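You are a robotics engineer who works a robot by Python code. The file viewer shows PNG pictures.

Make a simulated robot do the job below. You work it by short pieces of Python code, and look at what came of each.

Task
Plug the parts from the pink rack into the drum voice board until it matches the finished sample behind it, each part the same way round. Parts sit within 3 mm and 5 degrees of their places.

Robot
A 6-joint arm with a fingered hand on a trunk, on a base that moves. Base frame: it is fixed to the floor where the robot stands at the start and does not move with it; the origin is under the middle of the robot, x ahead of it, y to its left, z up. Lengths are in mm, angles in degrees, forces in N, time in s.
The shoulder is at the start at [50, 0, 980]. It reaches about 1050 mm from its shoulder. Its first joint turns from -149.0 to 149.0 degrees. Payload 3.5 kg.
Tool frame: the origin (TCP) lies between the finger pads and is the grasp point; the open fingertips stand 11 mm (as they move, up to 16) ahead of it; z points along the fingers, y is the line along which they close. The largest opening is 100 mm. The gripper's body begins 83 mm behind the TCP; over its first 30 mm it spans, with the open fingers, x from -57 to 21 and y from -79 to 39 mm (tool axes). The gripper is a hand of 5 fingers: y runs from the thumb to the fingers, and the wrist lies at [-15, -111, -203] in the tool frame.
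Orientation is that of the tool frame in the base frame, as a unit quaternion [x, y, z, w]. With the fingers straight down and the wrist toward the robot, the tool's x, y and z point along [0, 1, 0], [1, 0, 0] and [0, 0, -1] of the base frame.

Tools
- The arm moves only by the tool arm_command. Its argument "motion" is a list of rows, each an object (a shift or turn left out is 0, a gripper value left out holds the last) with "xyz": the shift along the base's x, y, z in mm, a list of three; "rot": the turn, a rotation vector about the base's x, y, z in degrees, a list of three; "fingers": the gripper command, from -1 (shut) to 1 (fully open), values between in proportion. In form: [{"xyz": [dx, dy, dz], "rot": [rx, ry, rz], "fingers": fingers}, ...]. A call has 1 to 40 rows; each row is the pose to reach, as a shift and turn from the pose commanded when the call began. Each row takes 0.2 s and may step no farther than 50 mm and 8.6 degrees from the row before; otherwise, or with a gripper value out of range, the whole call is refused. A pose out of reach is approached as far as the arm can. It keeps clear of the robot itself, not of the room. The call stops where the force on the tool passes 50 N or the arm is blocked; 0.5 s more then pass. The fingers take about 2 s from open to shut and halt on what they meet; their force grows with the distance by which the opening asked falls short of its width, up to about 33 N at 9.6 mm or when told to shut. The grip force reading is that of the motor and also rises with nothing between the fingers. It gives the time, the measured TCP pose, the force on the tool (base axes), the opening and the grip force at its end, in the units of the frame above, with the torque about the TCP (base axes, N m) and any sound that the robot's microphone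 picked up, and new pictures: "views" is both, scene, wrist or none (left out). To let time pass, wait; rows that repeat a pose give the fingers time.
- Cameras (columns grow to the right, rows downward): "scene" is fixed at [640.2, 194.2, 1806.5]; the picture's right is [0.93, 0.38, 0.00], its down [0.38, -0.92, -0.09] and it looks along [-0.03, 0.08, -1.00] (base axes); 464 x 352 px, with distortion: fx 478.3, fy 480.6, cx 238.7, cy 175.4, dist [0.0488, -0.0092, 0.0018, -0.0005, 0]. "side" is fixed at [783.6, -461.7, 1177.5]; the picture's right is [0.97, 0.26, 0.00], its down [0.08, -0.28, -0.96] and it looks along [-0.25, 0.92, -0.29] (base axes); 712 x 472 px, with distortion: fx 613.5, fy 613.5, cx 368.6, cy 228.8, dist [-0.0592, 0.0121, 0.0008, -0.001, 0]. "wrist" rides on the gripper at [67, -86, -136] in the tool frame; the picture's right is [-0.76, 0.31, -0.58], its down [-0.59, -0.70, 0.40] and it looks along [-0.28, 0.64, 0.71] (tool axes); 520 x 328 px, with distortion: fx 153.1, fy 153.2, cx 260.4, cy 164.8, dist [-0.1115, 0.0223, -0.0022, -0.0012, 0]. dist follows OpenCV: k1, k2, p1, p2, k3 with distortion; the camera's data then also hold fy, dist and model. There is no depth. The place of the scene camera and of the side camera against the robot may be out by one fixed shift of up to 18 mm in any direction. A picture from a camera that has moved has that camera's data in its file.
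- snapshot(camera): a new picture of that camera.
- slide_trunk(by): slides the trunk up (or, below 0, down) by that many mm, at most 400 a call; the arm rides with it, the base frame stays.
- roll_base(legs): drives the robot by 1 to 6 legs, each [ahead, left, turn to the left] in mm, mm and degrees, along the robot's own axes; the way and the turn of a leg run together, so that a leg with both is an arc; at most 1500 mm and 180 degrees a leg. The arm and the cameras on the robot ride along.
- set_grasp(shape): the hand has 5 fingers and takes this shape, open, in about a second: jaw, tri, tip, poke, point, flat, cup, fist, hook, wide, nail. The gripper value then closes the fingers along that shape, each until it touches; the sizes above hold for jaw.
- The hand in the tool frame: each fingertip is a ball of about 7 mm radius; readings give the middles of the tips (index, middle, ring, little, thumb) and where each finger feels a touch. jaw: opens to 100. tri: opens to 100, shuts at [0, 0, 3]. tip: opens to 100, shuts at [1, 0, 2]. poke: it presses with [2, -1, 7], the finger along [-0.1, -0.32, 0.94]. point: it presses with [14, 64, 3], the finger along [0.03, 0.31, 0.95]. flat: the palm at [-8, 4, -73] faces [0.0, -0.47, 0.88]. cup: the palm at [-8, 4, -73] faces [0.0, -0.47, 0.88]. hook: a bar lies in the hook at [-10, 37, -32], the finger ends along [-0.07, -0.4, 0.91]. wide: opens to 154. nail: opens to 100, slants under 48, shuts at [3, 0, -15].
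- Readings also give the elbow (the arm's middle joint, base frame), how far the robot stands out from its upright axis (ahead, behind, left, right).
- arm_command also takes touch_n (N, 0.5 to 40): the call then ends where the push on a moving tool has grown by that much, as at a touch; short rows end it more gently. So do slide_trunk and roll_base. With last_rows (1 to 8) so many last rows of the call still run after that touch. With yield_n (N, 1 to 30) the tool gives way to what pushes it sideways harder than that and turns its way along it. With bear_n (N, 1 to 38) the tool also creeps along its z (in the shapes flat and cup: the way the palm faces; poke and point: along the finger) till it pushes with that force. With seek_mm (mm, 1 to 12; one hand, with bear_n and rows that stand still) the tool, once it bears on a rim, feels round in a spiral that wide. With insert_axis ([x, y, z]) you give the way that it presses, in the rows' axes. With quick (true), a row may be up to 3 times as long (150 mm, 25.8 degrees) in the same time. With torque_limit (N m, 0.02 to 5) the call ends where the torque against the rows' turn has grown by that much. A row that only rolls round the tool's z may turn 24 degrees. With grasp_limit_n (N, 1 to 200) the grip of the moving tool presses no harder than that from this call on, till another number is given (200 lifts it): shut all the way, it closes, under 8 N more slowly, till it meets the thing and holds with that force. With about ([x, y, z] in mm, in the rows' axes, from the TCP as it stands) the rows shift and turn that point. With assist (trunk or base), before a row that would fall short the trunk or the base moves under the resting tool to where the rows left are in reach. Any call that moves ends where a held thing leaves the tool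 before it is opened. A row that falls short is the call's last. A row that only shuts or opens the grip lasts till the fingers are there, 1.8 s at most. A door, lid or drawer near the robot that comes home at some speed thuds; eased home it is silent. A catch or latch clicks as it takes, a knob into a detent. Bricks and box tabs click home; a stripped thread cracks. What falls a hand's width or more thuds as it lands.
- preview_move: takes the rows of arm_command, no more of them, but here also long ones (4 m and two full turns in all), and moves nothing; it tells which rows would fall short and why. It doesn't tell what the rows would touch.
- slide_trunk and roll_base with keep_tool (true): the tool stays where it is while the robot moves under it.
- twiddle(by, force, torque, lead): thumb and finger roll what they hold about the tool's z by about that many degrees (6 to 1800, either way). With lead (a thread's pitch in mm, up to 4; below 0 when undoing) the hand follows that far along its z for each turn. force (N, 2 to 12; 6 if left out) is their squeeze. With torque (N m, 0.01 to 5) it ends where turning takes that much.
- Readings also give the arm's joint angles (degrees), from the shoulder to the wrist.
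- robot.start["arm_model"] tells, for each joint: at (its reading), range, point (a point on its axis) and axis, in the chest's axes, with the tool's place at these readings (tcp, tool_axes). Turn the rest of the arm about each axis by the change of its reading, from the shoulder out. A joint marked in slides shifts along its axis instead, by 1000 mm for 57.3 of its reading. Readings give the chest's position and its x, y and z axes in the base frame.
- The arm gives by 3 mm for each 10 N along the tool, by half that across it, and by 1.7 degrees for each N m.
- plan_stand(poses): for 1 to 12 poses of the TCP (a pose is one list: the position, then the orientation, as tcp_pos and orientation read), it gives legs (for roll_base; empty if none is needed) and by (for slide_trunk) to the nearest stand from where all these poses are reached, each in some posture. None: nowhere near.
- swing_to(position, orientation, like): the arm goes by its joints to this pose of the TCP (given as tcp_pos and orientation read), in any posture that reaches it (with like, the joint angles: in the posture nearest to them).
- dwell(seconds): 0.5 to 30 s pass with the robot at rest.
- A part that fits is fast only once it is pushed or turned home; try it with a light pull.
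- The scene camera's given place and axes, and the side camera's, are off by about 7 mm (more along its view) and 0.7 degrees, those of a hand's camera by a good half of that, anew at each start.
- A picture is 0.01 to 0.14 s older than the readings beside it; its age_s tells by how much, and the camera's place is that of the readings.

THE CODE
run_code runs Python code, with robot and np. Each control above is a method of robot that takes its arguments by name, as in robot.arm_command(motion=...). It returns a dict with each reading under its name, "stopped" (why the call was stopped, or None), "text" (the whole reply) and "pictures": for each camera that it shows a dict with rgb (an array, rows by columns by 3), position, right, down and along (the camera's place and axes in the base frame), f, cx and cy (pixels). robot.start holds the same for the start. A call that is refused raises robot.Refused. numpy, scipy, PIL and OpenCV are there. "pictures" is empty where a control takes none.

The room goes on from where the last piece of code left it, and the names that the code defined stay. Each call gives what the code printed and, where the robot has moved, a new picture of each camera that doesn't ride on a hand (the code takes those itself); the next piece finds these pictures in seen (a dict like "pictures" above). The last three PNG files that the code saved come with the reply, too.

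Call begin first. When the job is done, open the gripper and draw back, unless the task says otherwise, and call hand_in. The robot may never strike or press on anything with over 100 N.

Request:
begin()

```text
The code runs in /workdir/runs/start0.
time_s: 0.0
tcp_pos: [279.0, 553.7, 1063.3]
orientation: [0.707, 0.707, 0.0, 0.001]
wrist_force: [0.4, 0.0, 0.3]
moment: [-0.01, 0.0, -0.02]
gripper_width: 100.0
gripper_force: 0.0
shape: jaw
fingertips: [[6.0, 54.6, 0.1], [-11.2, 56.5, 3.9], [-27.9, 56.6, 0.0], [-42.6, 53.3, -21.2], [0.6, -58.2, 3.3]]
joint angles: [-77.5, 117.6, 0.0, 8.0, -37.4, -104.8, 63.5]
elbow: [147.3, 451.5, 1220.7]
trunk travel left (down, up): [-475.0, 235.0]
robot x, y, heading: [4.1, -0.3, 0.1]
stands out: [349.0, 310.0, 638.0, 310.0]
chest position: [-2.3, 2.5, 980.3]
chest axes: [[1.0, 0.0, 0.0015], [0.0, 1.0, -0.0019], [-0.0015, 0.0019, 1.0]]
at 0 s; pictures: scene, side
```

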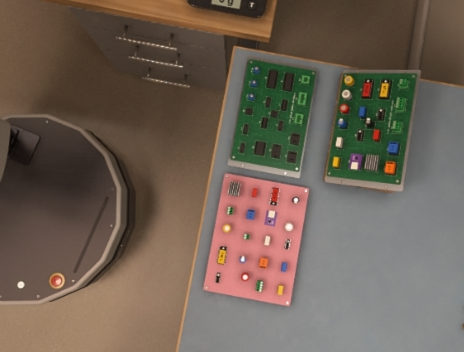

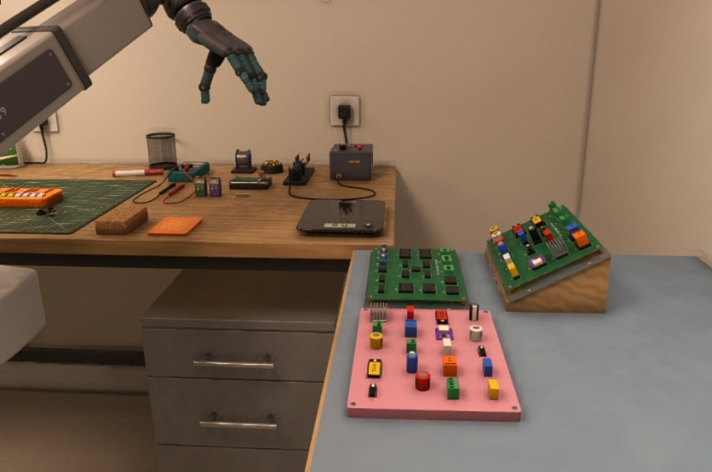

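```python
import cv2, json
from PIL import Image
s=robot.start
for k,v in s.items():
    if k not in('pictures',): print(k, v)
for k,p in s['pictures'].items():
    print(k,{a:(b if a!='rgb' else b.shape) for a,b in p.items()})
def save(name,img,scale=1,box=None):
    if box is not None:
        x0,y0,x1,y1=box; img=img[y0:y1,x0:x1]
    if scale!=1: img=cv2.resize(img,None,fx=scale,fy=scale,interpolation=cv2.INTER_CUBIC)
    Image.fromarray(img).save(name)
save('a.png',s['pictures']['scene']['rgb'],5,(190,40,440,320))
save('b.png',s['pictures']['side']['rgb'],4,(330,190,630,430))
```

```text
stopped None
text time_s: 0.0
tcp_pos: [279.0, 553.7, 1063.3]
orientation: [0.707, 0.707, 0.0, 0.001]
wrist_force: [0.4, 0.0, 0.3]
moment: [-0.01, 0.0, -0.02]
gripper_width: 100.0
gripper_force: 0.0
shape: jaw
fingertips: [[6.0, 54.6, 0.1], [-11.2, 56.5, 3.9], [-27.9, 56.6, 0.0], [-42.6, 53.3, -21.2], [0.6, -58.2, 3.3]]
joint angles: [-77.5, 117.6, 0.0, 8.0, -37.4, -104.8, 63.5]
elbow: [147.3, 451.5, 1220.7]
trunk travel left (down, up): [-475.0, 235.0]
robot x, y, heading: [4.1, -0.3, 0.1]
stands out: [349.0, 310.0, 638.0, 310.0]
chest position: [-2.3, 2.5, 980.3]
chest axes: [[1.0, 0.0, 0.0015], [0.0, 1.0, -0.0019], [-0.0015, 0.0019, 1.0]]
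time_s 0.0
tcp_pos [279.0, 553.7, 1063.3]
orientation [0.707, 0.707, 0.0, 0.001]
wrist_force [0.4, 0.0, 0.3]
moment [-0.01, 0.0, -0.02]
gripper_width 100.0
gripper_force 0.0
shape jaw
fingertips [[6.0, 54.6, 0.1], [-11.2, 56.5, 3.9], [-27.9, 56.6, 0.0], [-42.6, 53.3, -21.2], [0.6, -58.2, 3.3]]
joint angles [-77.5, 117.6, 0.0, 8.0, -37.4, -104.8, 63.5]
elbow [147.3, 451.5, 1220.7]
trunk travel left (down, up) [-475.0, 235.0]
robot x, y, heading [4.1, -0.3, 0.1]
stands out [349.0, 310.0, 638.0, 310.0]
chest position [-2.3, 2.5, 980.3]
chest axes [[1.0, 0.0, 0.0015], [0.0, 1.0, -0.0019], [-0.0015, 0.0019, 1.0]]
arm_model {'at': [-77.49, 117.64, 0.0, 8.03, -37.37, -104.76, 63.48], 'range': [[-147.0, 147.0], [38.0, 138.0], [0.0, 0.0], [0.0, 19.0], [-164.0, 164.0], [-115.0, 115.0], [-172.0, 172.0]], 'point': [[51.3, -1.6, -129.8], [51.5, -1.8, 0.2], [120.8, 309.2, 167.7], [151.7, 447.7, 242.3], [151.7, 447.7, 242.3], [171.0, 534.0, 288.8], [210.0, 534.2, 236.8]], 'axis': [[-0.0015, 0.0019, -1.0], [0.9763, -0.2166, -0.0019], [0.0, 0.0, 0.0], [0.1926, 0.864, 0.4652], [0.1926, 0.864, 0.4652], [0.7157, -0.4481, 0.5358], [0.6001, 0.0021, -0.7999]], 'slides': [False, False, False, True, False, False, False], 'tcp': [281.7, 549.6, 85.6], 'tool_axes': [[0.0001, 1.0, 0.0027], [1.0, -0.0001, -0.0021], [-0.0021, 0.0027, -1.0]]}
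scene {'position': array([ 640.2,  194.2, 1806.5]), 'right': array([0.926 , 0.3776, 0.    ]), 'down': array([ 0.3761, -0.9222, -0.0899]), 'along': array([-0.0339,  0.0832, -0.996 ]), 'f': 478.3, 'cx': 238.7, 'cy': 175.4, 'fy': 480.6, 'dist': array([ 0.0488, -0.0092,  0.0018, -0.0005,  0.    ]), 'model': 'radial', 'age_s': 0.038, 'rgb': (352, 464, 3)}
wrist {'position': array([ 194.3,  621.3, 1200.5]), 'right': array([ 0.3069, -0.7563,  0.5777]), 'down': array([-0.7019, -0.5898, -0.3991]), 'along': array([ 0.6426, -0.283 , -0.712 ]), 'f': 153.1, 'cx': 260.4, 'cy': 164.8, 'fy': 153.2, 'dist': array([-0.1115,  0.0223, -0.0022, -0.0012,  0.    ]), 'model': 'radial', 'age_s': 0.042, 'rgb': (328, 520, 3)}
side {'position': array([ 783.6, -461.7, 1177.5]), 'right': array([0.9653, 0.2612, 0.    ]), 'down': array([ 0.0763, -0.2822, -0.9563]), 'along': array([-0.2498,  0.9231, -0.2923]), 'f': 613.5, 'cx': 368.6, 'cy': 228.8, 'fy': 613.5, 'dist': array([-0.0592,  0.0121,  0.0008, -0.001 ,  0.    ]), 'model': 'radial', 'age_s': 0.025, 'rgb': (472, 712, 3)}
at 0 s; pictures: a.png, b.png
```

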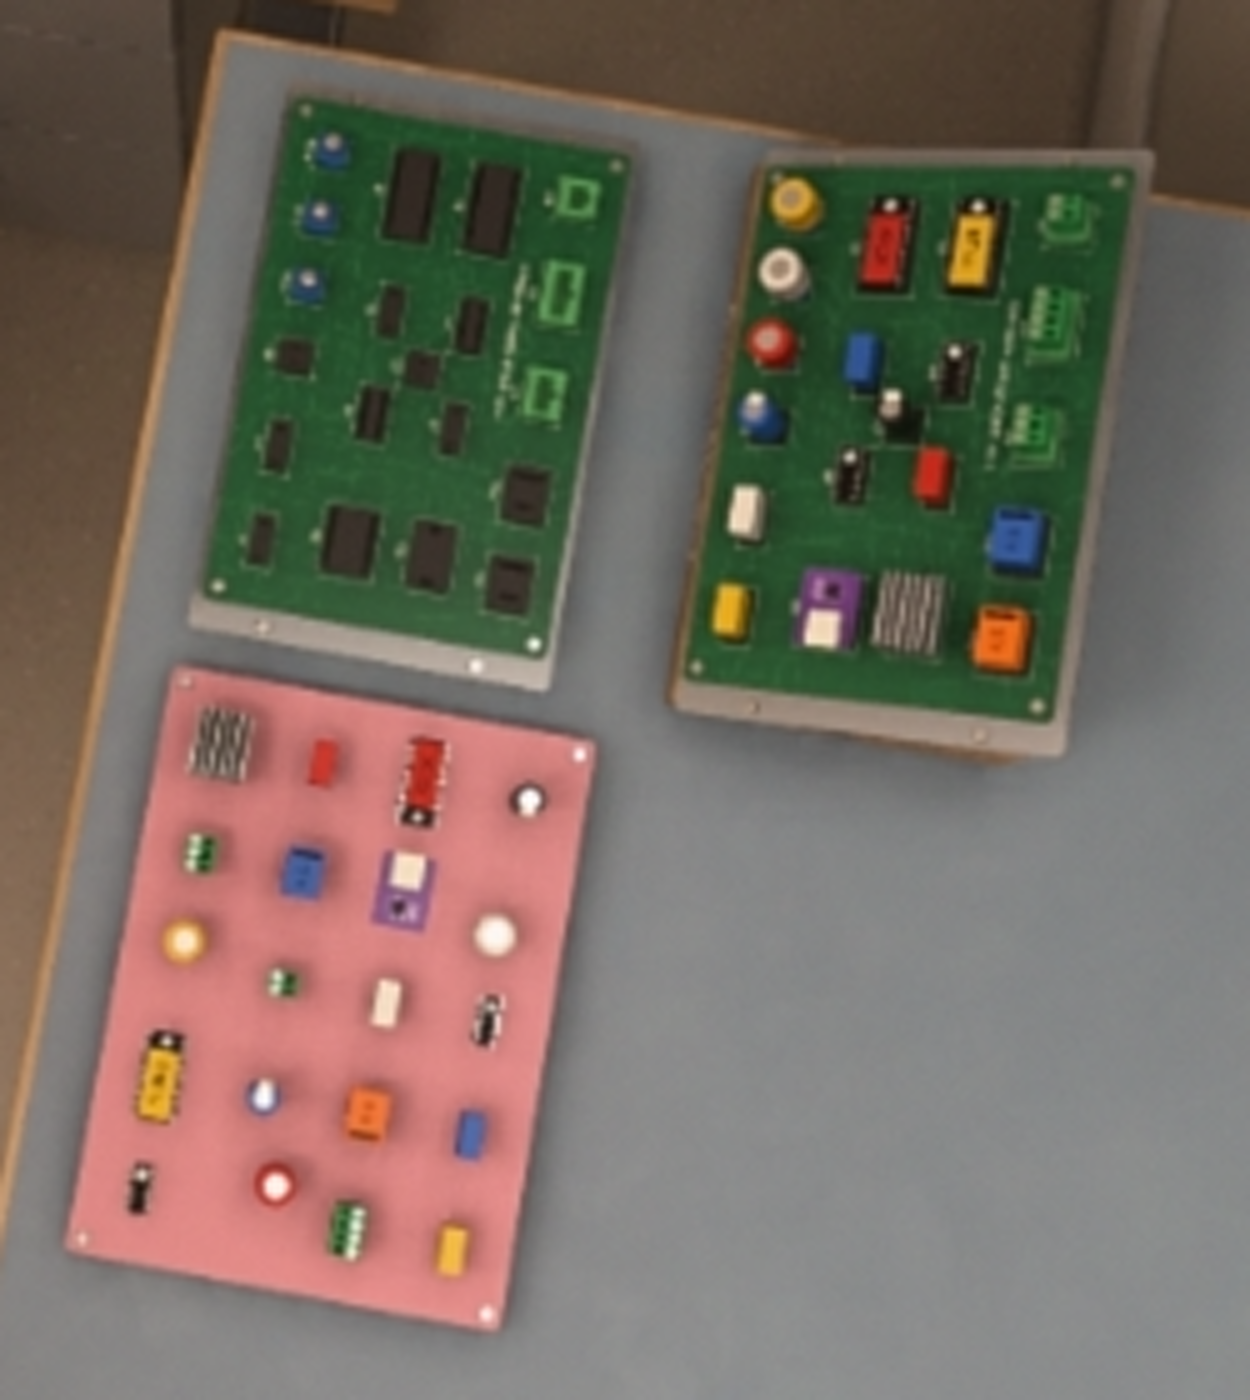

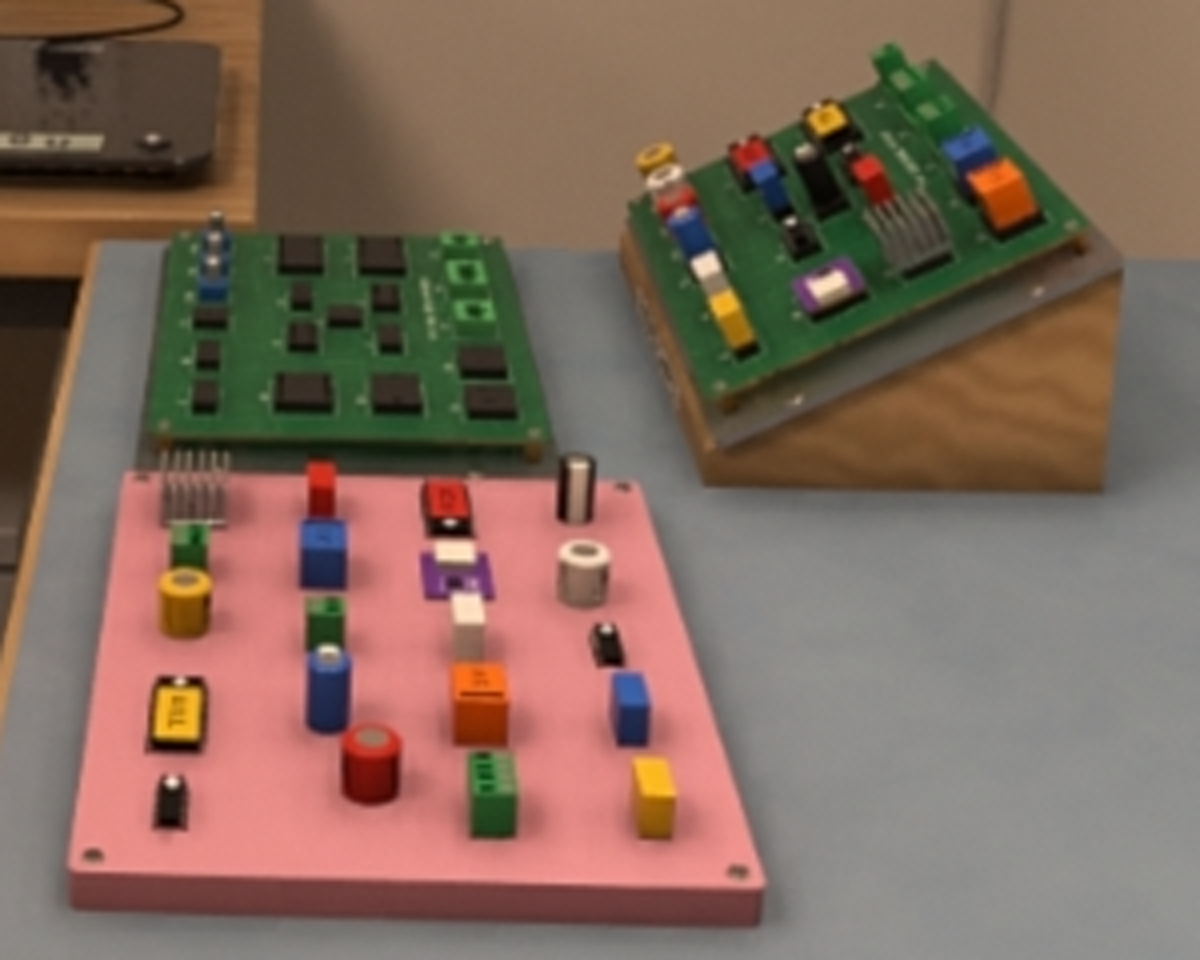

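```python
import time
from scipy.spatial.transform import Rotation as Rot
from scipy.optimize import least_squares
np.set_printoptions(precision=2,suppress=True,linewidth=160)
def camR(c): return np.array([c['right'],c['down'],c['along']],float)
def Kof(c): return np.array([[c['f'],0,c['cx']],[0,c['fy'],c['cy']],[0,0,1.]])
def proj(c,P):
    P=np.atleast_2d(np.array(P,float)); q=(P-c['position'])@camR(c).T
    x=q[:,0]/q[:,2]; y=q[:,1]/q[:,2]; k1,k2,p1,p2,k3=c['dist']; r2=x*x+y*y
    d=1+k1*r2+k2*r2*r2+k3*r2**3
    xd=x*d+2*p1*x*y+p2*(r2+2*x*x); yd=y*d+p1*(r2+2*y*y)+2*p2*x*y
    return np.stack([c['f']*xd+c['cx'],c['fy']*yd+c['cy']],1)
def ray(c,uv):
    uv=np.atleast_2d(np.array(uv,float))
    n=cv2.undistortPointsIter(uv.reshape(-1,1,2),Kof(c),np.array(c['dist'],float),None,None,(3,100,1e-9)).reshape(-1,2)
    d=np.c_[n,np.ones(len(n))]@camR(c)
    return d/np.linalg.norm(d,axis=1,keepdims=True)
def onz(c,uv,z):
    d=ray(c,uv); t=(z-c['position'][2])/d[:,2]
    return c['position']+d*t[:,None]
def tri(obs):
    A=np.zeros((3,3));b=np.zeros(3)
    for c,uv in obs:
        d=ray(c,uv)[0];M=np.eye(3)-np.outer(d,d);A+=M;b+=M@c['position']
    P=np.linalg.solve(A,b)
    return P,[proj(c,P)[0]-uv for c,uv in obs]
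S0=s['pictures']['scene'];D0=s['pictures']['side']
def sc(x,y): return np.array([190+(x+.5)/5-.5,40+(y+.5)/5-.5])
def sd(x,y): return np.array([330+(x+.5)/4-.5,190+(y+.5)/4-.5])
for n,a,b in [('rack fl',(82,1239),(93,855)),('rack fr',(487,1313),(738,872)),('rack bl',(186,681),(141,477)),('rack br',(580,753),(623,487)),
   ('brd fl',(218,585),(163,427)),('brd fr',(534,643),(536,432)),('brd br',(617,164),(491,240)),('brd bl',(306,110),(178,238)),
   ('smp fl',(697,666),(719,386)),('smp fr',(1038,706),(1078,227)),('red knob',(275,1185),(372,737)),('table corner',(220,31),(92,242))]:
    print(n,*tri([(S0,sc(*a)),(D0,sd(*b))]))
save('a.png',s['pictures']['wrist']['rgb'],2)
```

```text
rack fl [630.73  44.59 834.95] [array([-0.1,  0. ]), array([ 0.22, -0.  ])]
rack fr [788.22  78.81 834.74] [array([-1.19, -0.39]), array([ 2.56, -0.1 ])]
rack bl [583.42 265.05 834.9 ] [array([-0.76, -0.08]), array([1.17, 0.03])]
rack br [741.55 298.52 835.29] [array([-1.32, -0.33]), array([ 2.09, -0.12])]
brd fl [580.37 306.17 835.6 ] [array([-0.92, -0.1 ]), array([1.35, 0.03])]
brd fr [708.12 332.8  837.02] [array([-1.14, -0.24]), array([ 1.72, -0.08])]
brd br [666.23 529.58 838.7 ] [array([-1.38, -0.25]), array([ 1.71, -0.09])]
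brd bl [537.05 502.33 836.86] [array([-2.08, -0.26]), array([2.54, 0.04])]
smp fl [769.54 346.17 855.56] [array([-1.49, -0.4 ]), array([ 2.24, -0.19])]
smp fr [883.61 370.71 915.66] [array([-1.47, -0.52]), array([ 2.14, -0.36])]
red knob [692.27  94.29 849.36] [array([-0.57, -0.11]), array([ 1.14, -0.01])]
table corner [490.59 524.58 823.45] [array([-1.45, -0.15]), array([1.74, 0.06])]
at 0 s; pictures: a.png
```

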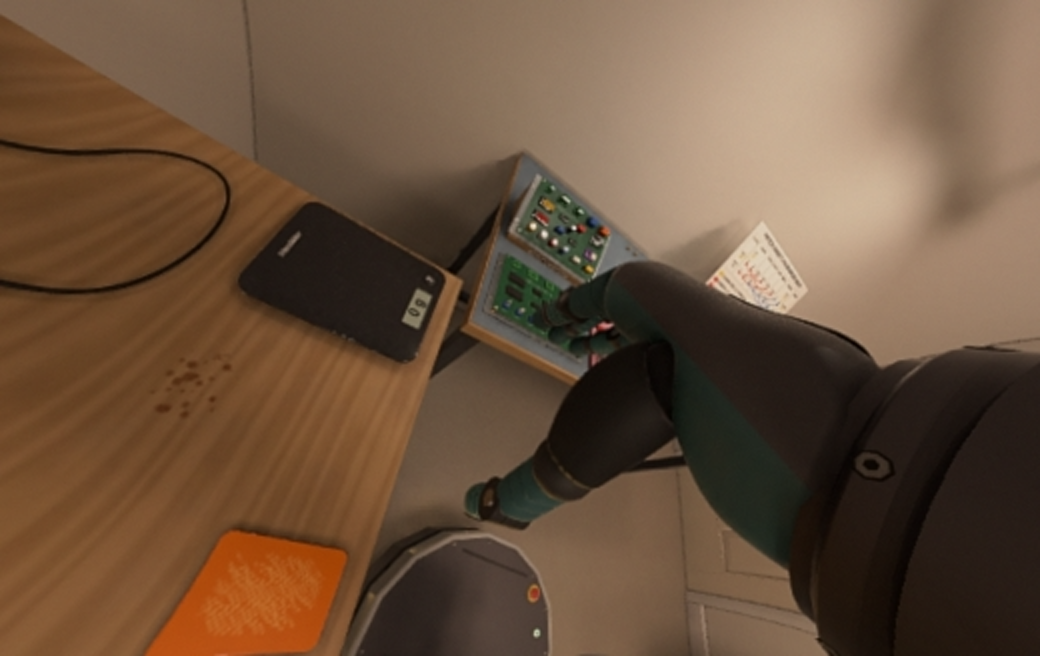

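```python
import pickle, os
LOG=[]
ST={'r':robot.start}
def pose(r=None):
    r=r or ST['r']; return np.array(r['tcp_pos'],float),Rot.from_quat(r['orientation'])
CMD={'p':pose()[0],'R':pose()[1]}
def upd(r):
    ST['r']=r; return r
def brief(r):
    print('t',r['time_s'],'p',r['tcp_pos'],'q',r['orientation'],'F',r['wrist_force'],'M',r['moment'],'w',r['gripper_width'],'gf',r['gripper_force'],'stop',r['stopped'])
R0=Rot.from_matrix(np.array([[0,1,0],[1,0,0],[0,0,-1.]]).T)
def Ryaw(a): return Rot.from_euler('z',a,degrees=True)*R0
def rows_to(p,R,p0,Rs,step=40,astep=8,fingers=None):
    dp=np.array(p,float)-p0; rv=(R*Rs.inv()).as_rotvec(degrees=True)
    n=int(max(1,np.ceil(np.linalg.norm(dp)/step),np.ceil(np.linalg.norm(rv)/astep)))
    rows=[]
    for i in range(1,n+1):
        d={'xyz':(dp*i/n).tolist(),'rot':(rv*i/n).tolist()}
        if fingers is not None: d['fingers']=float(fingers)
        rows.append(d)
    return rows
r=upd(robot.slide_trunk(by=200)); print(r['text'])
p0,Rs=pose()
rows=rows_to([560,330,1150],Ryaw(12),p0,Rs)
print(robot.preview_move(motion=rows)['text'])
```

```text
time_s: 3.0
tcp_pos: [277.7, 552.9, 1263.8]
orientation: [0.707, 0.707, 0.0, 0.001]
wrist_force: [0.3, 0.2, 0.2]
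moment: [0.0, 0.01, -0.01]
gripper_width: 100.0
gripper_force: 0.1
shape: jaw
fingertips: [[6.0, 54.6, 0.1], [-11.2, 56.5, 3.9], [-27.9, 56.6, 0.0], [-42.6, 53.3, -21.2], [0.6, -58.2, 3.3]]
joint angles: [-77.4, 117.6, 0.0, 8.0, -37.4, -104.7, 63.4]
elbow: [148.0, 451.2, 1420.1]
trunk travel left (down, up): [-675.0, 35.0]
robot x, y, heading: [4.1, -0.3, 0.1]
stands out: [350.0, 310.0, 639.0, 310.0]
chest position: [-2.2, 2.5, 1180.4]
chest axes: [[1.0, 0.0, 0.0016], [0.0, 1.0, -0.0019], [-0.0016, 0.0019, 1.0]]
every row is in reach
fingertips at the last pose, as now bent (base frame): [[614.0, 347.0, 1151.0], [620.0, 331.0, 1147.0], [623.0, 314.0, 1151.0], [623.0, 298.0, 1172.0], [505.0, 318.0, 1148.0]]
at 3 s; pictures: scene, side
```

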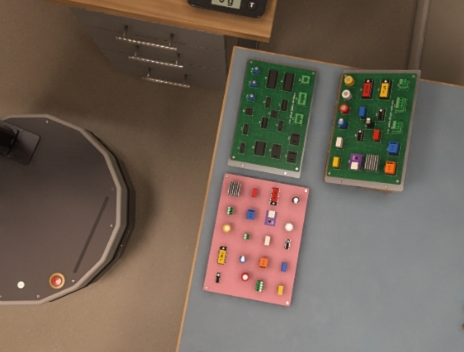

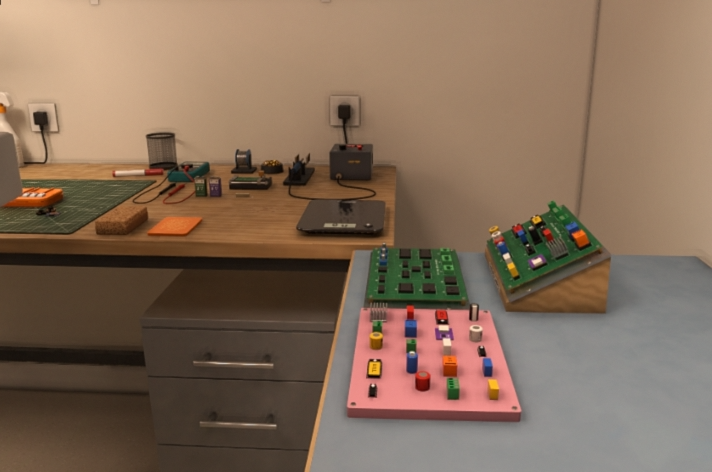

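```python
S1=seen['scene'];D1=seen['side']
CMD['p']=CMD['p']+[0,0,200]
def go(p,R=None,step=40,astep=8,fingers=None,hold=0,quiet=True,**kw):
    R=CMD['R'] if R is None else R
    rows=rows_to(p,R,CMD['p'],CMD['R'],step,astep,fingers)
    assert len(rows)<=40
    rows+= [dict(rows[-1])]*hold
    r=upd(robot.arm_command(motion=rows,**kw))
    if r['stopped']:
        CMD['p'],CMD['R']=pose(r)
        print('STOPPED',r['stopped'])
    else:
        CMD['p']=np.array(p,float);CMD['R']=R
    if not quiet: brief(r)
    return r
VIEWS=[]
def snap(cam='wrist',tag=''):
    r=robot.snapshot(camera=cam)
    c=dict(r['pictures'][cam]); rr=r if 'tcp_pos' in r else ST['r']
    c['tcp']=np.array(rr['tcp_pos'],float);c['q']=np.array(rr['orientation'],float);c['tag']=tag;c['cam']=cam
    c['cmdp']=CMD['p'].copy();c['cmdR']=CMD['R']; c['joints']=ST['r']['joint angles']; c['tips']=ST['r']['fingertips']
    VIEWS.append(c); return c
r=go([560,330,1100],Ryaw(12),quiet=False)
print(r['text'])
r=robot.snapshot(camera='wrist'); print(r['text'],r.keys()); 
c=snap(); print({k:v for k,v in c.items() if k!='rgb'})
save('a.png',c['rgb'],2.5)
```

```text
t 6.0 p [562.7, 330.6, 1099.7] q [0.631, 0.776, 0.001, -0.001] F [-1.0, 0.8, -0.8] M [-0.03, 0.04, -0.03] w 100.0 gf 0.1 stop None
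time_s: 6.0
tcp_pos: [562.7, 330.6, 1099.7]
orientation: [0.631, 0.776, 0.001, -0.001]
wrist_force: [-1.0, 0.8, -0.8]
moment: [-0.03, 0.04, -0.03]
gripper_width: 100.0
gripper_force: 0.1
shape: jaw
fingertips: [[6.0, 54.6, 0.1], [-11.2, 56.5, 3.9], [-27.9, 56.6, 0.0], [-42.6, 53.3, -21.2], [0.6, -58.2, 3.3]]
joint angles: [-35.5, 103.8, 0.0, 2.0, -14.8, -69.8, 24.7]
elbow: [380.4, 234.0, 1279.8]
joints allow a turn about the tool's z of: [80.0, -80.0]
trunk travel left (down, up): [-675.0, 35.0]
robot x, y, heading: [4.1, -0.3, 0.1]
stands out: [635.0, 310.0, 392.0, 310.0]
chest position: [-0.2, 2.4, 1179.8]
chest axes: [[1.0, 0.0, 0.0009], [0.0001, 1.0, -0.0013], [-0.0009, 0.0013, 1.0]]
taken dict_keys(['stopped', 'text', 'taken', 'pictures'])
{'position': array([ 466.2,  377.1, 1236.8]), 'right': array([ 0.45, -0.68,  0.58]), 'down': array([-0.57, -0.72, -0.4 ]), 'along': array([ 0.69, -0.15, -0.71]), 'f': 153.1, 'cx': 260.4, 'cy': 164.8, 'fy': 153.2, 'dist': array([-0.11,  0.02, -0.  , -0.  ,  0.  ]), 'model': 'radial', 'age_s': 0.034, 'tcp': array([ 562.7,  330.6, 1099.7]), 'q': array([ 0.63,  0.78,  0.  , -0.  ]), 'tag': '', 'cam': 'wrist', 'cmdp': array([ 560.,  330., 1100.]), 'cmdR': Rotation.from_matrix(array([[-0.21,  0.98,  0.  ],
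                            [ 0.98,  0.21,  0.  ],
                            [ 0.  ,  0.  , -1.  ]])), 'joints': [-35.5, 103.8, 0.0, 2.0, -14.8, -69.8, 24.7], 'tips': [[6.0, 54.6, 0.1], [-11.2, 56.5, 3.9], [-27.9, 56.6, 0.0], [-42.6, 53.3, -21.2], [0.6, -58.2, 3.3]]}
at 6 s; pictures: scene, side, a.png
```

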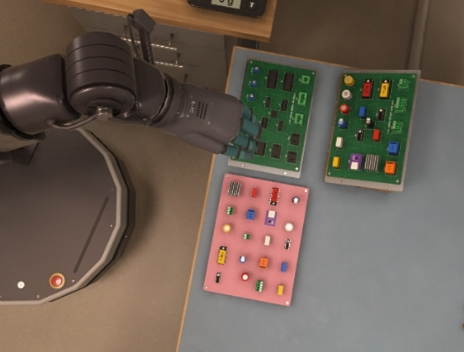

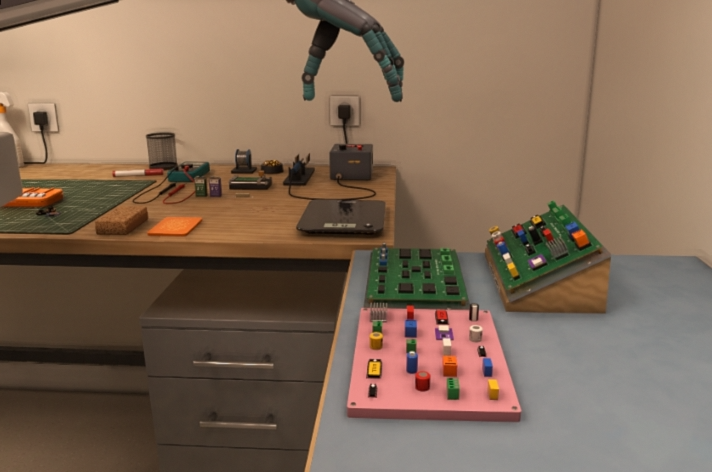

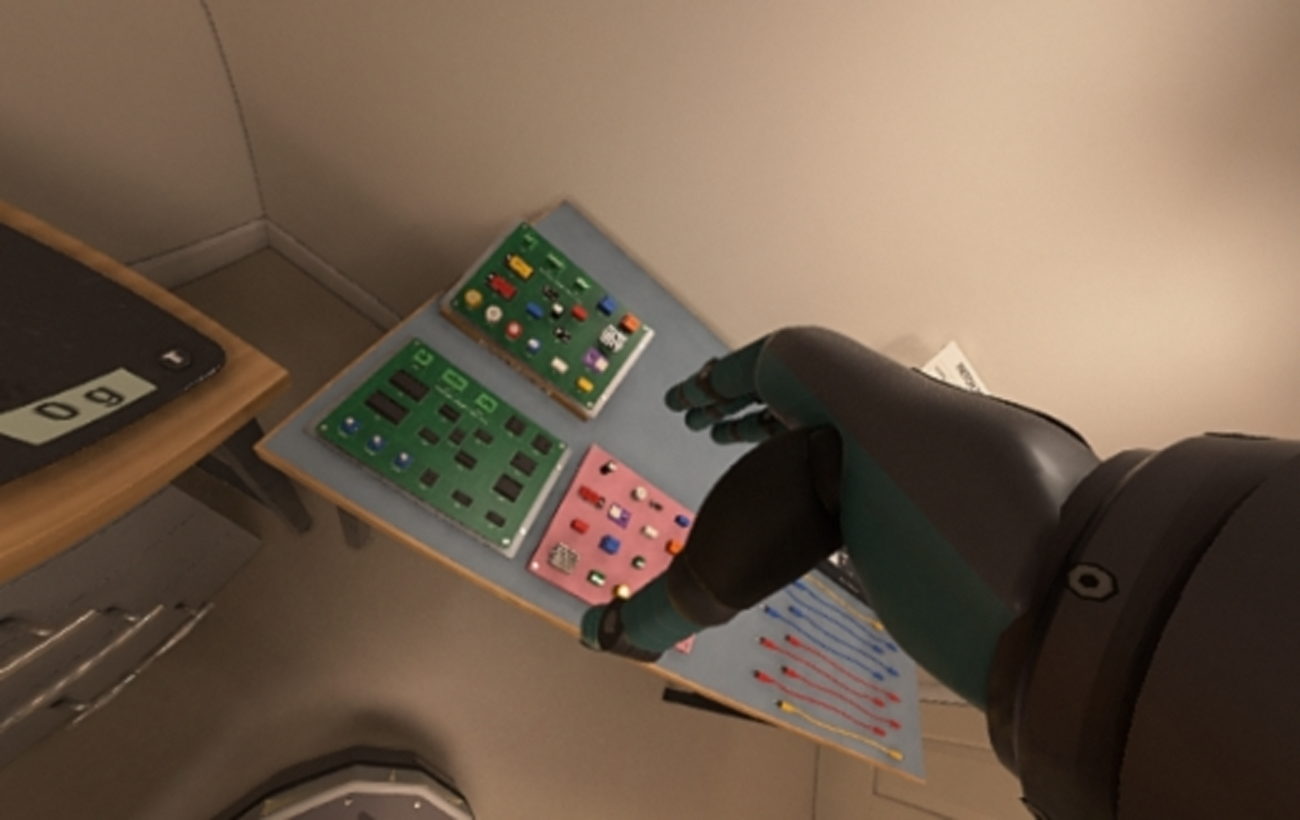

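```python
def fing(f,n=2,**kw):
    return upd(robot.arm_command(motion=[{'fingers':float(f)}]*n,**kw))
ims=[]
for sh in ['tip','nail','tri']:
    r=upd(robot.set_grasp(shape=sh)); print(sh,r['gripper_width'],r['fingertips'],r['tcp_pos'])
    row=[]
    for f in [-0.2,-0.4,-0.6,-0.8,-1]:
        r=fing(f); print(f,r['gripper_width'],r['gripper_force'],r['fingertips'],r['time_s'])
        if f in(-0.4,-0.8):
            a=robot.snapshot(camera='side')['pictures']['side']['rgb'][0:130,270:430]
            b=robot.snapshot(camera='wrist')['pictures']['wrist']['rgb'][120:250,220:380]
            row+= [a,b]
    ims.append(np.hstack(row))
save('a.png',np.vstack(ims),2.5)
```

```text
tip 99.8 [[0.4, 54.8, 0.4], [-9.5, -9.1, -26.1], [-24.5, -16.1, -38.4], [-35.8, -11.4, -40.4], [0.6, -58.2, 3.3]] [562.6, 330.6, 1099.7]
-0.2 39.9 0.2 [[-0.3, 26.3, 4.0], [-9.2, -11.4, -32.3], [-23.0, -16.7, -41.3], [-33.2, -16.3, -49.0], [-0.3, -27.8, 2.8]] 9.6
-0.4 29.7 0.0 [[-0.2, 20.7, 3.8], [-9.1, -11.4, -32.7], [-24.5, -17.6, -40.3], [-33.9, -16.0, -48.8], [-0.4, -21.7, 3.1]] 10.8
-0.6 18.5 0.2 [[0.4, 15.8, 3.3], [-9.1, -11.4, -32.7], [-23.5, -16.8, -40.4], [-32.7, -16.5, -49.8], [0.1, -17.7, 3.2]] 11.9
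-0.8 9.0 0.0 [[1.0, 11.2, 2.7], [-9.1, -11.4, -32.7], [-22.4, -16.4, -41.1], [-34.0, -15.3, -49.1], [0.1, -12.3, 2.8]] 13.1
-1 0.0 33.3 [[2.4, 0.5, 0.0], [-9.7, -10.2, -34.5], [-22.5, -18.6, -45.7], [-32.3, -16.6, -55.2], [-1.2, -5.8, 2.5]] 14.6
nail 94.1 [[0.4, 50.0, 0.9], [-8.6, -12.6, -33.8], [-24.5, -16.6, -42.0], [-32.8, -16.4, -50.8], [0.0, -50.0, 5.3]] [561.6, 327.7, 1099.8]
-0.2 39.8 0.0 [[1.9, 26.4, -14.3], [-9.5, -11.4, -32.4], [-23.4, -17.0, -40.6], [-32.7, -16.6, -48.7], [1.3, -27.3, -13.3]] 17.6
-0.4 30.3 0.0 [[3.8, 22.3, -13.5], [-9.5, -11.4, -32.4], [-22.7, -17.1, -39.7], [-33.0, -16.1, -48.9], [2.4, -22.5, -14.8]] 18.7
-0.6 19.7 0.0 [[2.9, 16.4, -13.9], [-8.9, -10.5, -31.8], [-23.7, -16.7, -40.6], [-33.7, -15.5, -49.0], [2.3, -17.8, -14.7]] 19.9
-0.8 9.8 0.1 [[4.9, 13.2, -14.4], [-8.9, -10.5, -31.8], [-23.7, -16.7, -40.6], [-32.8, -16.9, -50.3], [3.8, -13.0, -15.6]] 21.1
-1 0.0 24.6 [[5.7, 5.1, -16.6], [-8.9, -10.5, -31.8], [-23.7, -16.7, -40.6], [-32.8, -16.9, -50.3], [2.3, -6.5, -15.2]] 22.4
tri 96.2 [[7.2, 53.5, 0.3], [-9.4, 49.1, 3.9], [-22.7, -17.3, -41.1], [-33.6, -16.3, -49.8], [0.7, -54.7, 3.4]] [561.6, 327.7, 1099.8]
-0.2 39.4 0.1 [[8.5, 27.2, 4.2], [-8.2, 26.3, 4.1], [-22.7, -17.3, -41.1], [-32.9, -16.0, -49.0], [0.2, -28.6, 2.8]] 25.5
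-0.4 29.9 0.1 [[8.0, 22.1, 3.4], [-9.0, 21.7, 3.4], [-23.0, -15.4, -40.9], [-32.8, -15.3, -48.8], [-0.3, -21.9, 2.4]] 26.7
-0.6 18.5 0.1 [[8.1, 12.4, 3.3], [-8.6, 11.3, 1.6], [-22.8, -17.5, -43.3], [-33.1, -17.0, -51.3], [1.1, -6.5, -0.5]] 28.0
-0.8 7.2 0.0 [[8.2, 8.2, 2.5], [-8.3, 6.3, 1.4], [-23.1, -17.7, -43.6], [-31.6, -16.8, -52.4], [0.2, -2.0, -0.5]] 29.1
-1 0.0 33.2 [[8.1, 4.6, 1.2], [-9.1, 0.2, 0.8], [-22.9, -16.9, -45.1], [-31.6, -16.8, -52.4], [-0.2, -1.4, 1.1]] 30.2
at 30 s; pictures: scene, side, a.png
```

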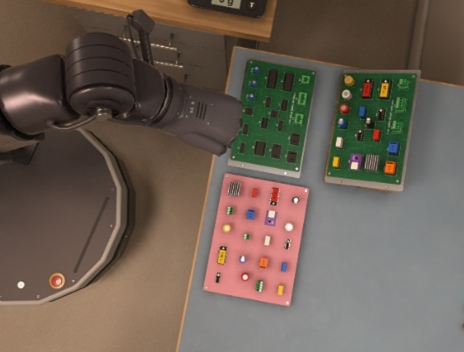

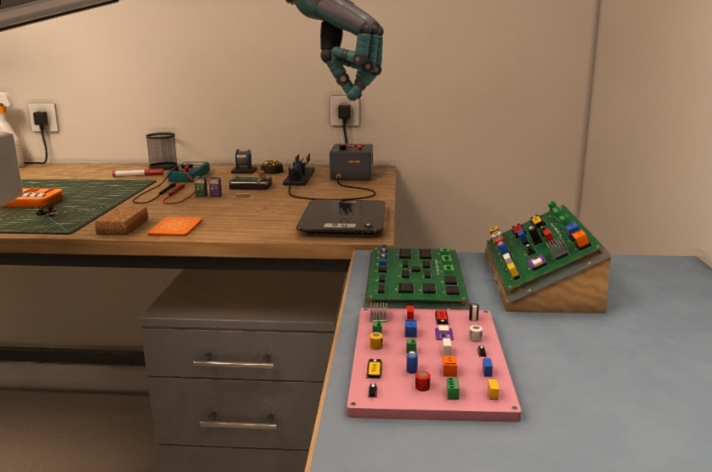

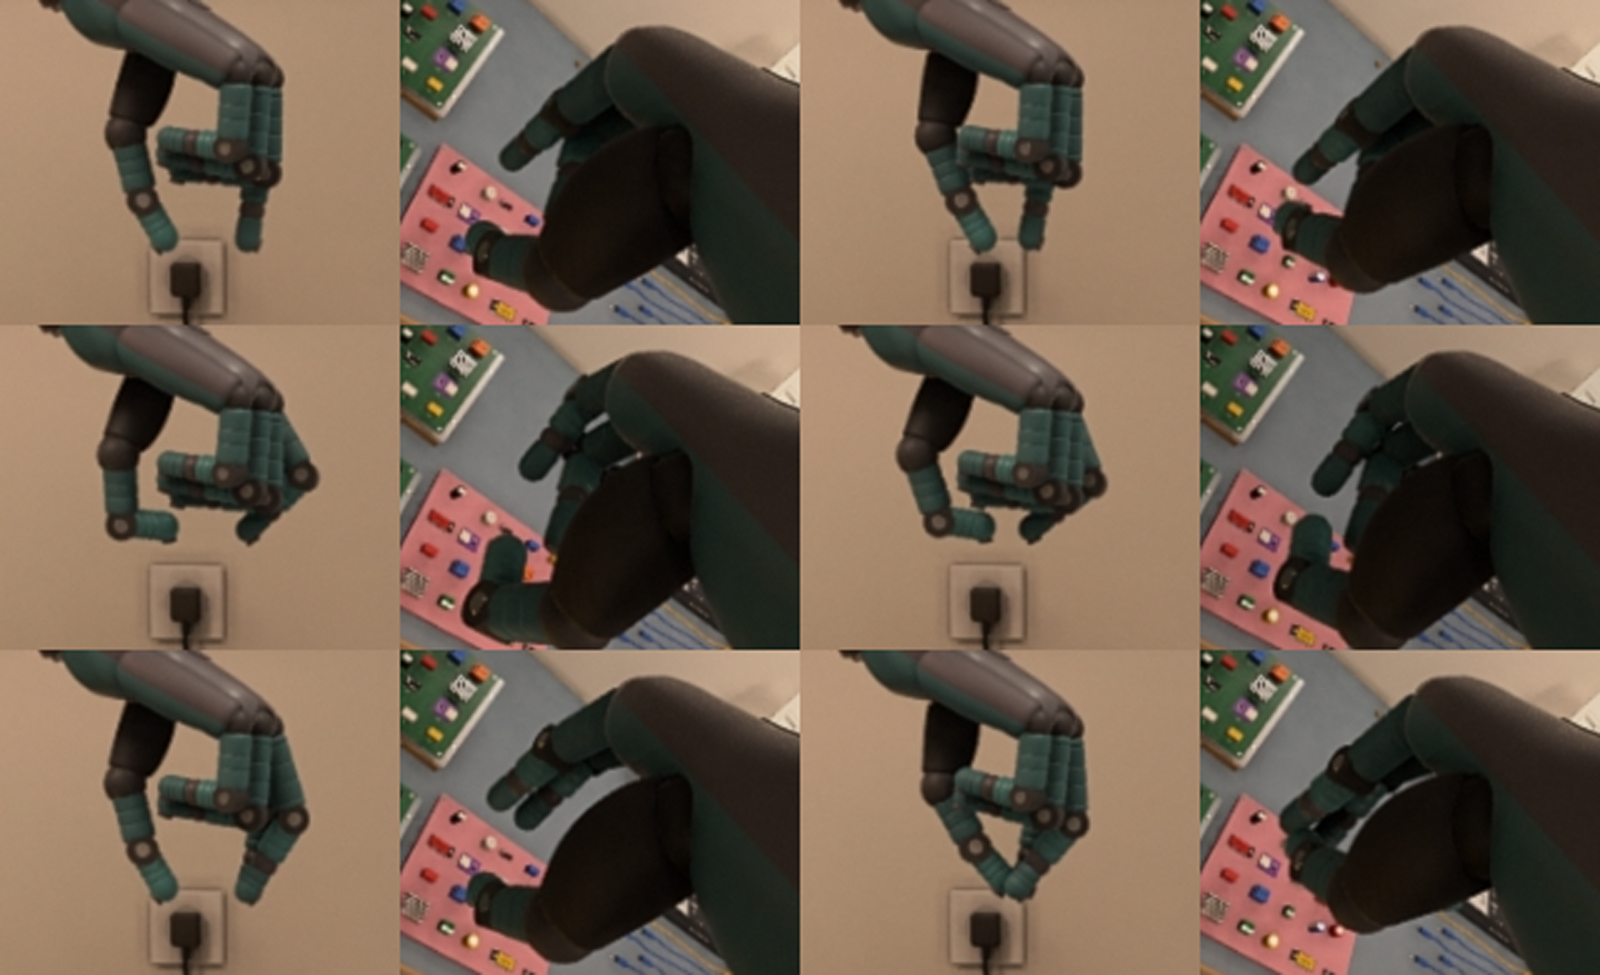

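```python
TH=12.2
RB=Rot.from_euler('z',TH,degrees=True)
def B(u,v,z): return RB.apply([u,v,z])
def UV(P): return RB.inv().apply(P)
print(UV(onz(D0,[(672,257),(711,290),(353,250),(305,470)],822)))
c=VIEWS[0]
print(UV(onz(c,np.array([(566,200),(257,447),(924,778),(725,340)])/2.5,822)))
print(UV(tri([(S0,sc(1150,152)),(D0,sd(935,62))])[0]),UV(tri([(S0,sc(1065,752)),(D0,sd(1122,255))])[0]),UV(tri([(S0,sc(672,710)),(D0,sd(720,445))])[0]))
CAMT=np.array([67,-86,-136.])
AX=np.array([0,.6,.8])
def Rlook(az,dep,roll=0):
    # forearm axis azimuth (board frame), depression; roll 0: tool x points down-most
    a=np.radians(az+TH);d=np.radians(dep)
    f=np.array([np.cos(d)*np.cos(a),np.cos(d)*np.sin(a),-np.sin(d)])
    x=np.array([0,0,-1.]);x=x-f*(x@f);x/=np.linalg.norm(x)
    x=Rot.from_rotvec(f*np.radians(roll)).apply(x)
    Mb=np.array([x,f,np.cross(x,f)]).T; xt=np.array([1.,0,0]); Mt=np.array([xt,AX,np.cross(xt,AX)]).T
    return Rot.from_matrix(Mb@Mt.T)
# spheres in tool frame (tip shape, nearly shut)
SPH=[((0,12,3),8),((0,-12,3),8),((0,-28,-20),11),((0,-38,-50),14),((-5,-35,-80),20),((3,16,-25),10),((6,22,-50),11),((8,25,-75),14),
     ((-10,22,-28),11),((-27,24,-32),11),((-42,20,-42),11),((-45,20,-75),14),((-20,0,-90),40),((-15,-30,-105),42),((-15,-60,-140),45),((-15,-85,-170),50),((-15,-111,-203),65),((67,-86,-136),28)]
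def envdist(P):
    u,v,z=UV(P)
    def box(lo,hi): 
        q=np.maximum(np.maximum(np.array(lo)-[u,v,z],np.array([u,v,z])-hi),0); return np.linalg.norm(q)
    d={'table':box([585,-700,0],[1080,415,823]),'rack':box([615,-100,800],[795,148,862]),'board':box([620,150,800],[775,395,ENV['bh']]),'wall':1075-u}
    # sample: slanted plane with parts 28 high
    n=np.array([-np.sin(np.radians(27)),0,np.cos(np.radians(27))]);e=np.array([n[2],0,-n[0]]);o=np.array([825,175,856.])
    q=np.array([u,v,z])-o; l=np.array([q@e,q[1],q@n])
    d['sample']=np.linalg.norm(np.maximum(np.maximum(np.array([-15,-30,-100])-l,l-[150,230,28]),0))
    return d
ENV={'bh':865}
def clear(p,R):
    best=(1e9,None)
    for c,rad in SPH:
        P=np.array(p)+R.apply(c)
        for k,d in envdist(P).items():
            if d-rad<best[0]: best=(round(d-rad,1),k,c)
    return best
def pathclear(p,R):
    p=np.array(p,float);rv=(R*CMD['R'].inv()).as_rotvec()
    return min((clear(CMD['p']+(p-CMD['p'])*t,Rot.from_rotvec(rv*t)*CMD['R']) for t in np.linspace(0,1,15)),key=lambda a:a[0])
def prev(p,R):
    return robot.preview_move(motion=rows_to(p,R,CMD['p'],CMD['R']))['text']
def campose(C,R): return np.array(C)-R.apply(CAMT)
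r=upd(robot.set_grasp(shape='tip')); fing(-0.8); brief(ST['r'])
for C,R in [(B(640,270,1000),Rlook(0,45)),(B(640,270,940),Rlook(0,35)),(B(770,270,990),Rlook(0,10)),(B(790,270,990),Rlook(0,5))]:
    p=campose(C,R);print(p,clear(p,R),pathclear(p,R),prev(p,R))
```

```text
[[1146.99  404.28  822.  ]
 [1144.25  254.83  822.  ]
 [ 587.52  414.25  822.  ]
 [ 590.27 -175.36  822.  ]]
[[1192.84  418.72  822.  ]
 [ 599.59  423.83  822.  ]
 [ 595.9  -687.21  822.  ]
 [1192.75   12.47  822.  ]]
[949.74 389.71 917.21] [954.24 161.34 911.11] [822.19 158.1  840.98]
t 34.2 p [561.6, 327.7, 1099.9] q [0.63, 0.776, 0.0, 0.0] F [0.3, 0.8, 0.0] M [0.02, 0.02, 0.01] w 8.6 gf 0.0 stop None
[728.36 420.62 933.96] (np.float64(35.3), 'sample', (0, 12, 3)) (np.float64(35.3), 'sample', (0, 12, 3)) every row is in reach
fingertips at the last pose, as now bent (base frame): [[733.0, 428.0, 928.0], [710.0, 426.0, 965.0], [714.0, 427.0, 983.0], [715.0, 433.0, 993.0], [728.0, 407.0, 939.0]]
[737.18 422.53 902.88] (np.float64(4.2), 'sample', (0, 12, 3)) (np.float64(4.2), 'sample', (0, 12, 3)) every row is in reach
fingertips at the last pose, as now bent (base frame): [[743.0, 430.0, 898.0], [714.0, 427.0, 931.0], [715.0, 428.0, 948.0], [714.0, 433.0, 959.0], [736.0, 409.0, 907.0]]
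[ 864.02  449.95 1028.13] (np.float64(69.5), 'sample', (0, 12, 3)) (np.float64(69.5), 'sample', (0, 12, 3)) every row is in reach
fingertips at the last pose, as now bent (base frame): [[872.0, 458.0, 1027.0], [832.0, 452.0, 1044.0], [825.0, 451.0, 1060.0], [820.0, 456.0, 1070.0], [862.0, 437.0, 1030.0]]
[ 879.69  453.34 1042.77] (np.float64(79.3), 'sample', (67, -86, -136)) (np.float64(79.3), 'sample', (67, -86, -136)) every row is in reach
fingertips at the last pose, as now bent (base frame): [[888.0, 462.0, 1042.0], [846.0, 455.0, 1056.0], [838.0, 454.0, 1072.0], [832.0, 459.0, 1081.0], [878.0, 440.0, 1044.0]]
at 34 s; pictures: scene, side
```

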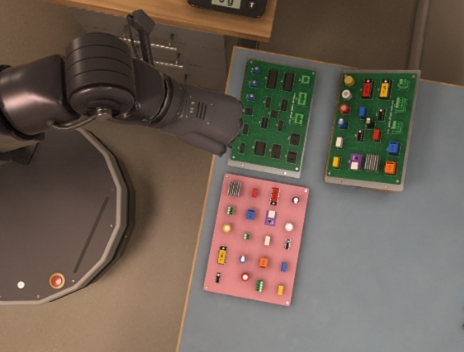

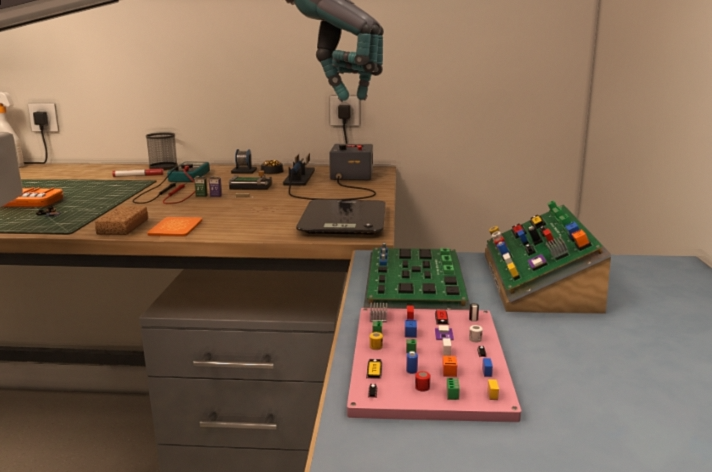

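```python
def look(C,R,minc=12,tag=''):
    p=campose(C,R); pc=pathclear(p,R)
    if pc[0]<minc: print('NOT CLEAR',pc); return None
    t=prev(p,R)
    if not t.startswith('every row'): print(t); return None
    r=go(p,R,step=30,astep=6,hold=2)
    if r['stopped']: raise Exception('stopped')
    c=snap(tag=tag); print(len(VIEWS)-1,tag,'err',np.array(r['tcp_pos'])-p,np.round((Rot.from_quat(r['orientation'])*R.inv()).as_rotvec(degrees=True),2),'F',r['wrist_force'],r['joint angles'],pc)
    return c
c=look(B(630,270,1000),Rlook(0,45),tag='board')
save('a.png',c['rgb'],2.5)
```

```text
1 board err [ 2.52 -2.51 -0.76] [-0.23 -0.1  -0.05] F [0.1, -0.6, -0.3] [-38.9, 83.7, 0.0, 10.6, -26.6, -45.1, -51.2] (np.float64(39.9), 'sample', (0, 12, 3))
at 38 s; pictures: scene, side, a.png
```

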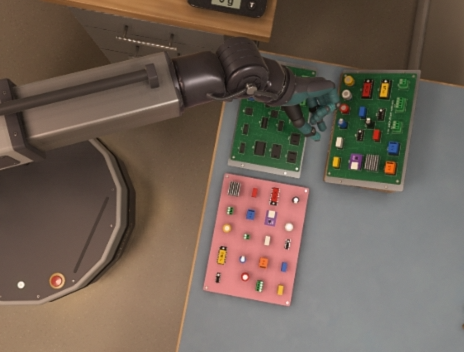

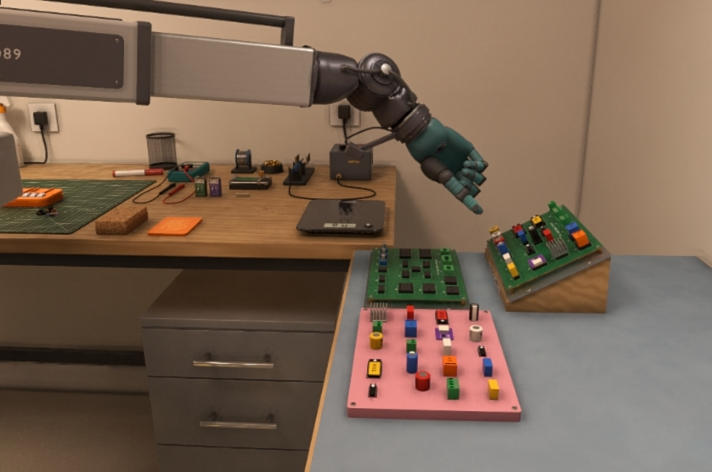

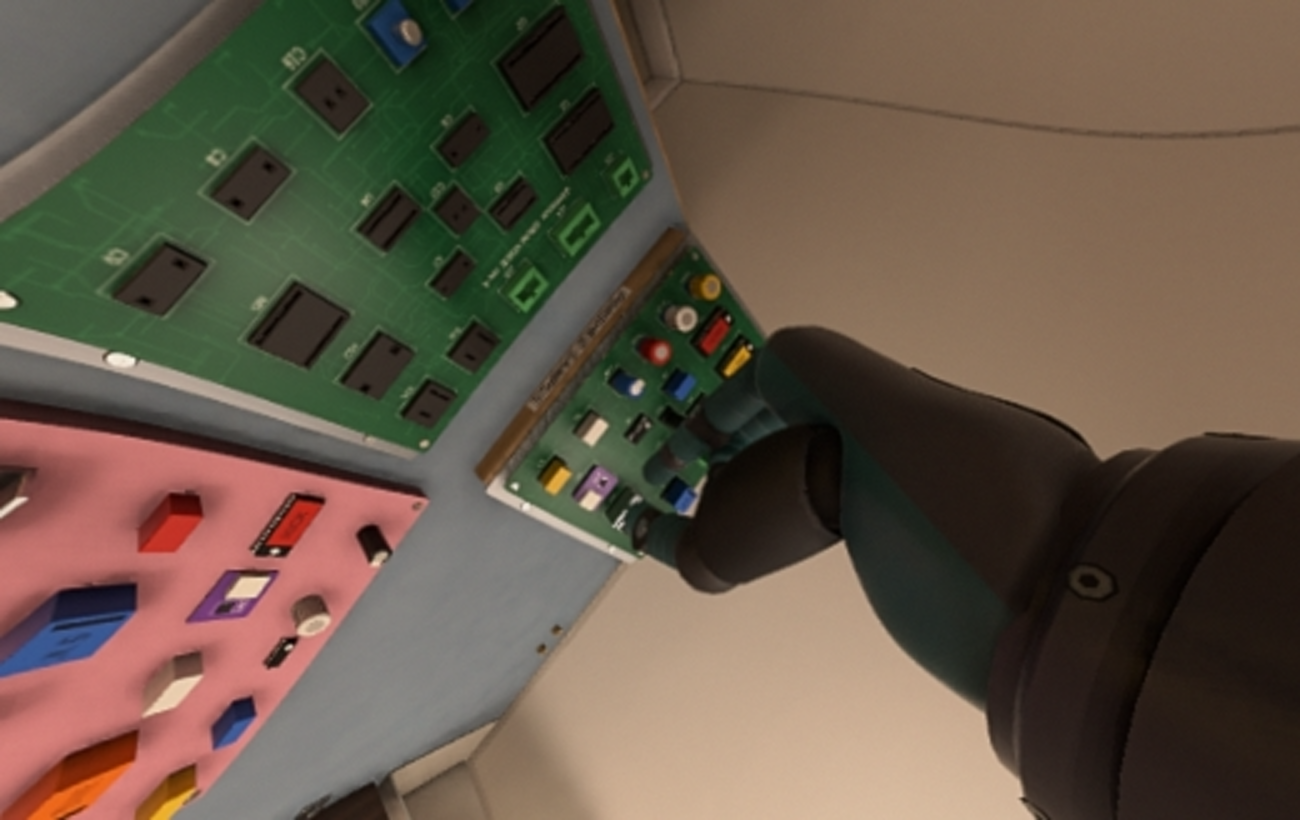

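```python
def rect(c,O,e1,e2,a0,a1,b0,b1,ppm=4,ret_mask=False):
    # picture of the plane O+a*e1+b*e2 ; a to the right, b upward
    a=np.arange(a0,a1,1/ppm);b=np.arange(b1,b0,-1/ppm)
    A,Bb=np.meshgrid(a,b);P=O+A[...,None]*e1+Bb[...,None]*e2
    P=P.reshape(-1,3);q=(P-c['position'])@camR(c).T
    uv=proj(c,P); ok=(q[:,2]>1)&(np.hypot(q[:,0],q[:,1])/np.maximum(q[:,2],1e-3)<2.6)
    uv[~ok]=-100
    m=uv.reshape(len(b),len(a),2).astype(np.float32)
    im=cv2.remap(c['rgb'],m[...,0],m[...,1],cv2.INTER_CUBIC)
    if ret_mask: 
        h,w=c['rgb'].shape[:2]; return im,(m[...,0]>1)&(m[...,0]<w-2)&(m[...,1]>1)&(m[...,1]<h-2)
    return im
EU,EV,EZ=B(1,0,0),B(0,1,0),np.array([0,0,1.])
def top(c,z,u0,u1,v0,v1,ppm=4,grid=0):
    im=rect(c,np.array([0,0,z]),EU,EV,u0,u1,v0,v1,ppm)
    if grid: im=addgrid(im,u0,u1,v0,v1,ppm,grid)
    return im
def addgrid(im,u0,u1,v0,v1,ppm,grid):
    im=im.copy()
    for u in np.arange(np.ceil(u0/grid)*grid,u1,grid):
        x=int(round((u-u0)*ppm));cv2.line(im,(x,0),(x,8),(255,255,0),1);cv2.putText(im,'%d'%u,(x-12,20),0,.4,(255,255,0),1)
    for v in np.arange(np.ceil(v0/grid)*grid,v1,grid):
        y=int(round((v1-v)*ppm));cv2.line(im,(0,y),(8,y),(255,255,0),1);cv2.putText(im,'%d'%v,(10,y+4),0,.4,(255,255,0),1)
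    return im
SN=B(-np.sin(np.radians(27)),0,np.cos(np.radians(27)));SE=B(np.cos(np.radians(27)),0,np.sin(np.radians(27)));SO=B(825,175,856.)
def smp(c,h=0,a0=-20,a1=150,b0=-20,b1=230,ppm=4): return rect(c,SO+SN*h,SE,EV,a0,a1,b0,b1,ppm)
sv=[]
for v in (330,270,210):
    c=look(B(790,v,985),Rlook(0,15),tag='smp'); sv.append(c)
save('a.png',np.hstack([smp(c,10,ppm=3) for c in sv]))
save('b.png',sv[1]['rgb'],2.5)
```

```text
2 smp err [ 1.59 -0.79  2.7 ] [-0.17  0.27 -0.28] F [0.0, -0.3, 0.1] [-39.3, 83.1, 0.0, 17.7, -70.1, -28.0, -14.6] (np.float64(33.2), 'sample', (0, 12, 3))
3 smp err [ 0.51 -1.64  0.6 ] [-0.15  0.28 -0.12] F [0.4, 0.2, 0.2] [-35.3, 82.9, 0.0, 16.2, -68.2, -24.0, -17.2] (np.float64(49.2), 'sample', (3, 16, -25))
4 smp err [ 0.63 -1.5   1.7 ] [-0.15  0.28 -0.12] F [0.0, 0.4, -0.2] [-31.1, 82.6, 0.0, 15.0, -65.1, -20.1, -21.2] (np.float64(49.2), 'sample', (3, 16, -25))
at 42 s; pictures: scene, side, a.png, b.png
```

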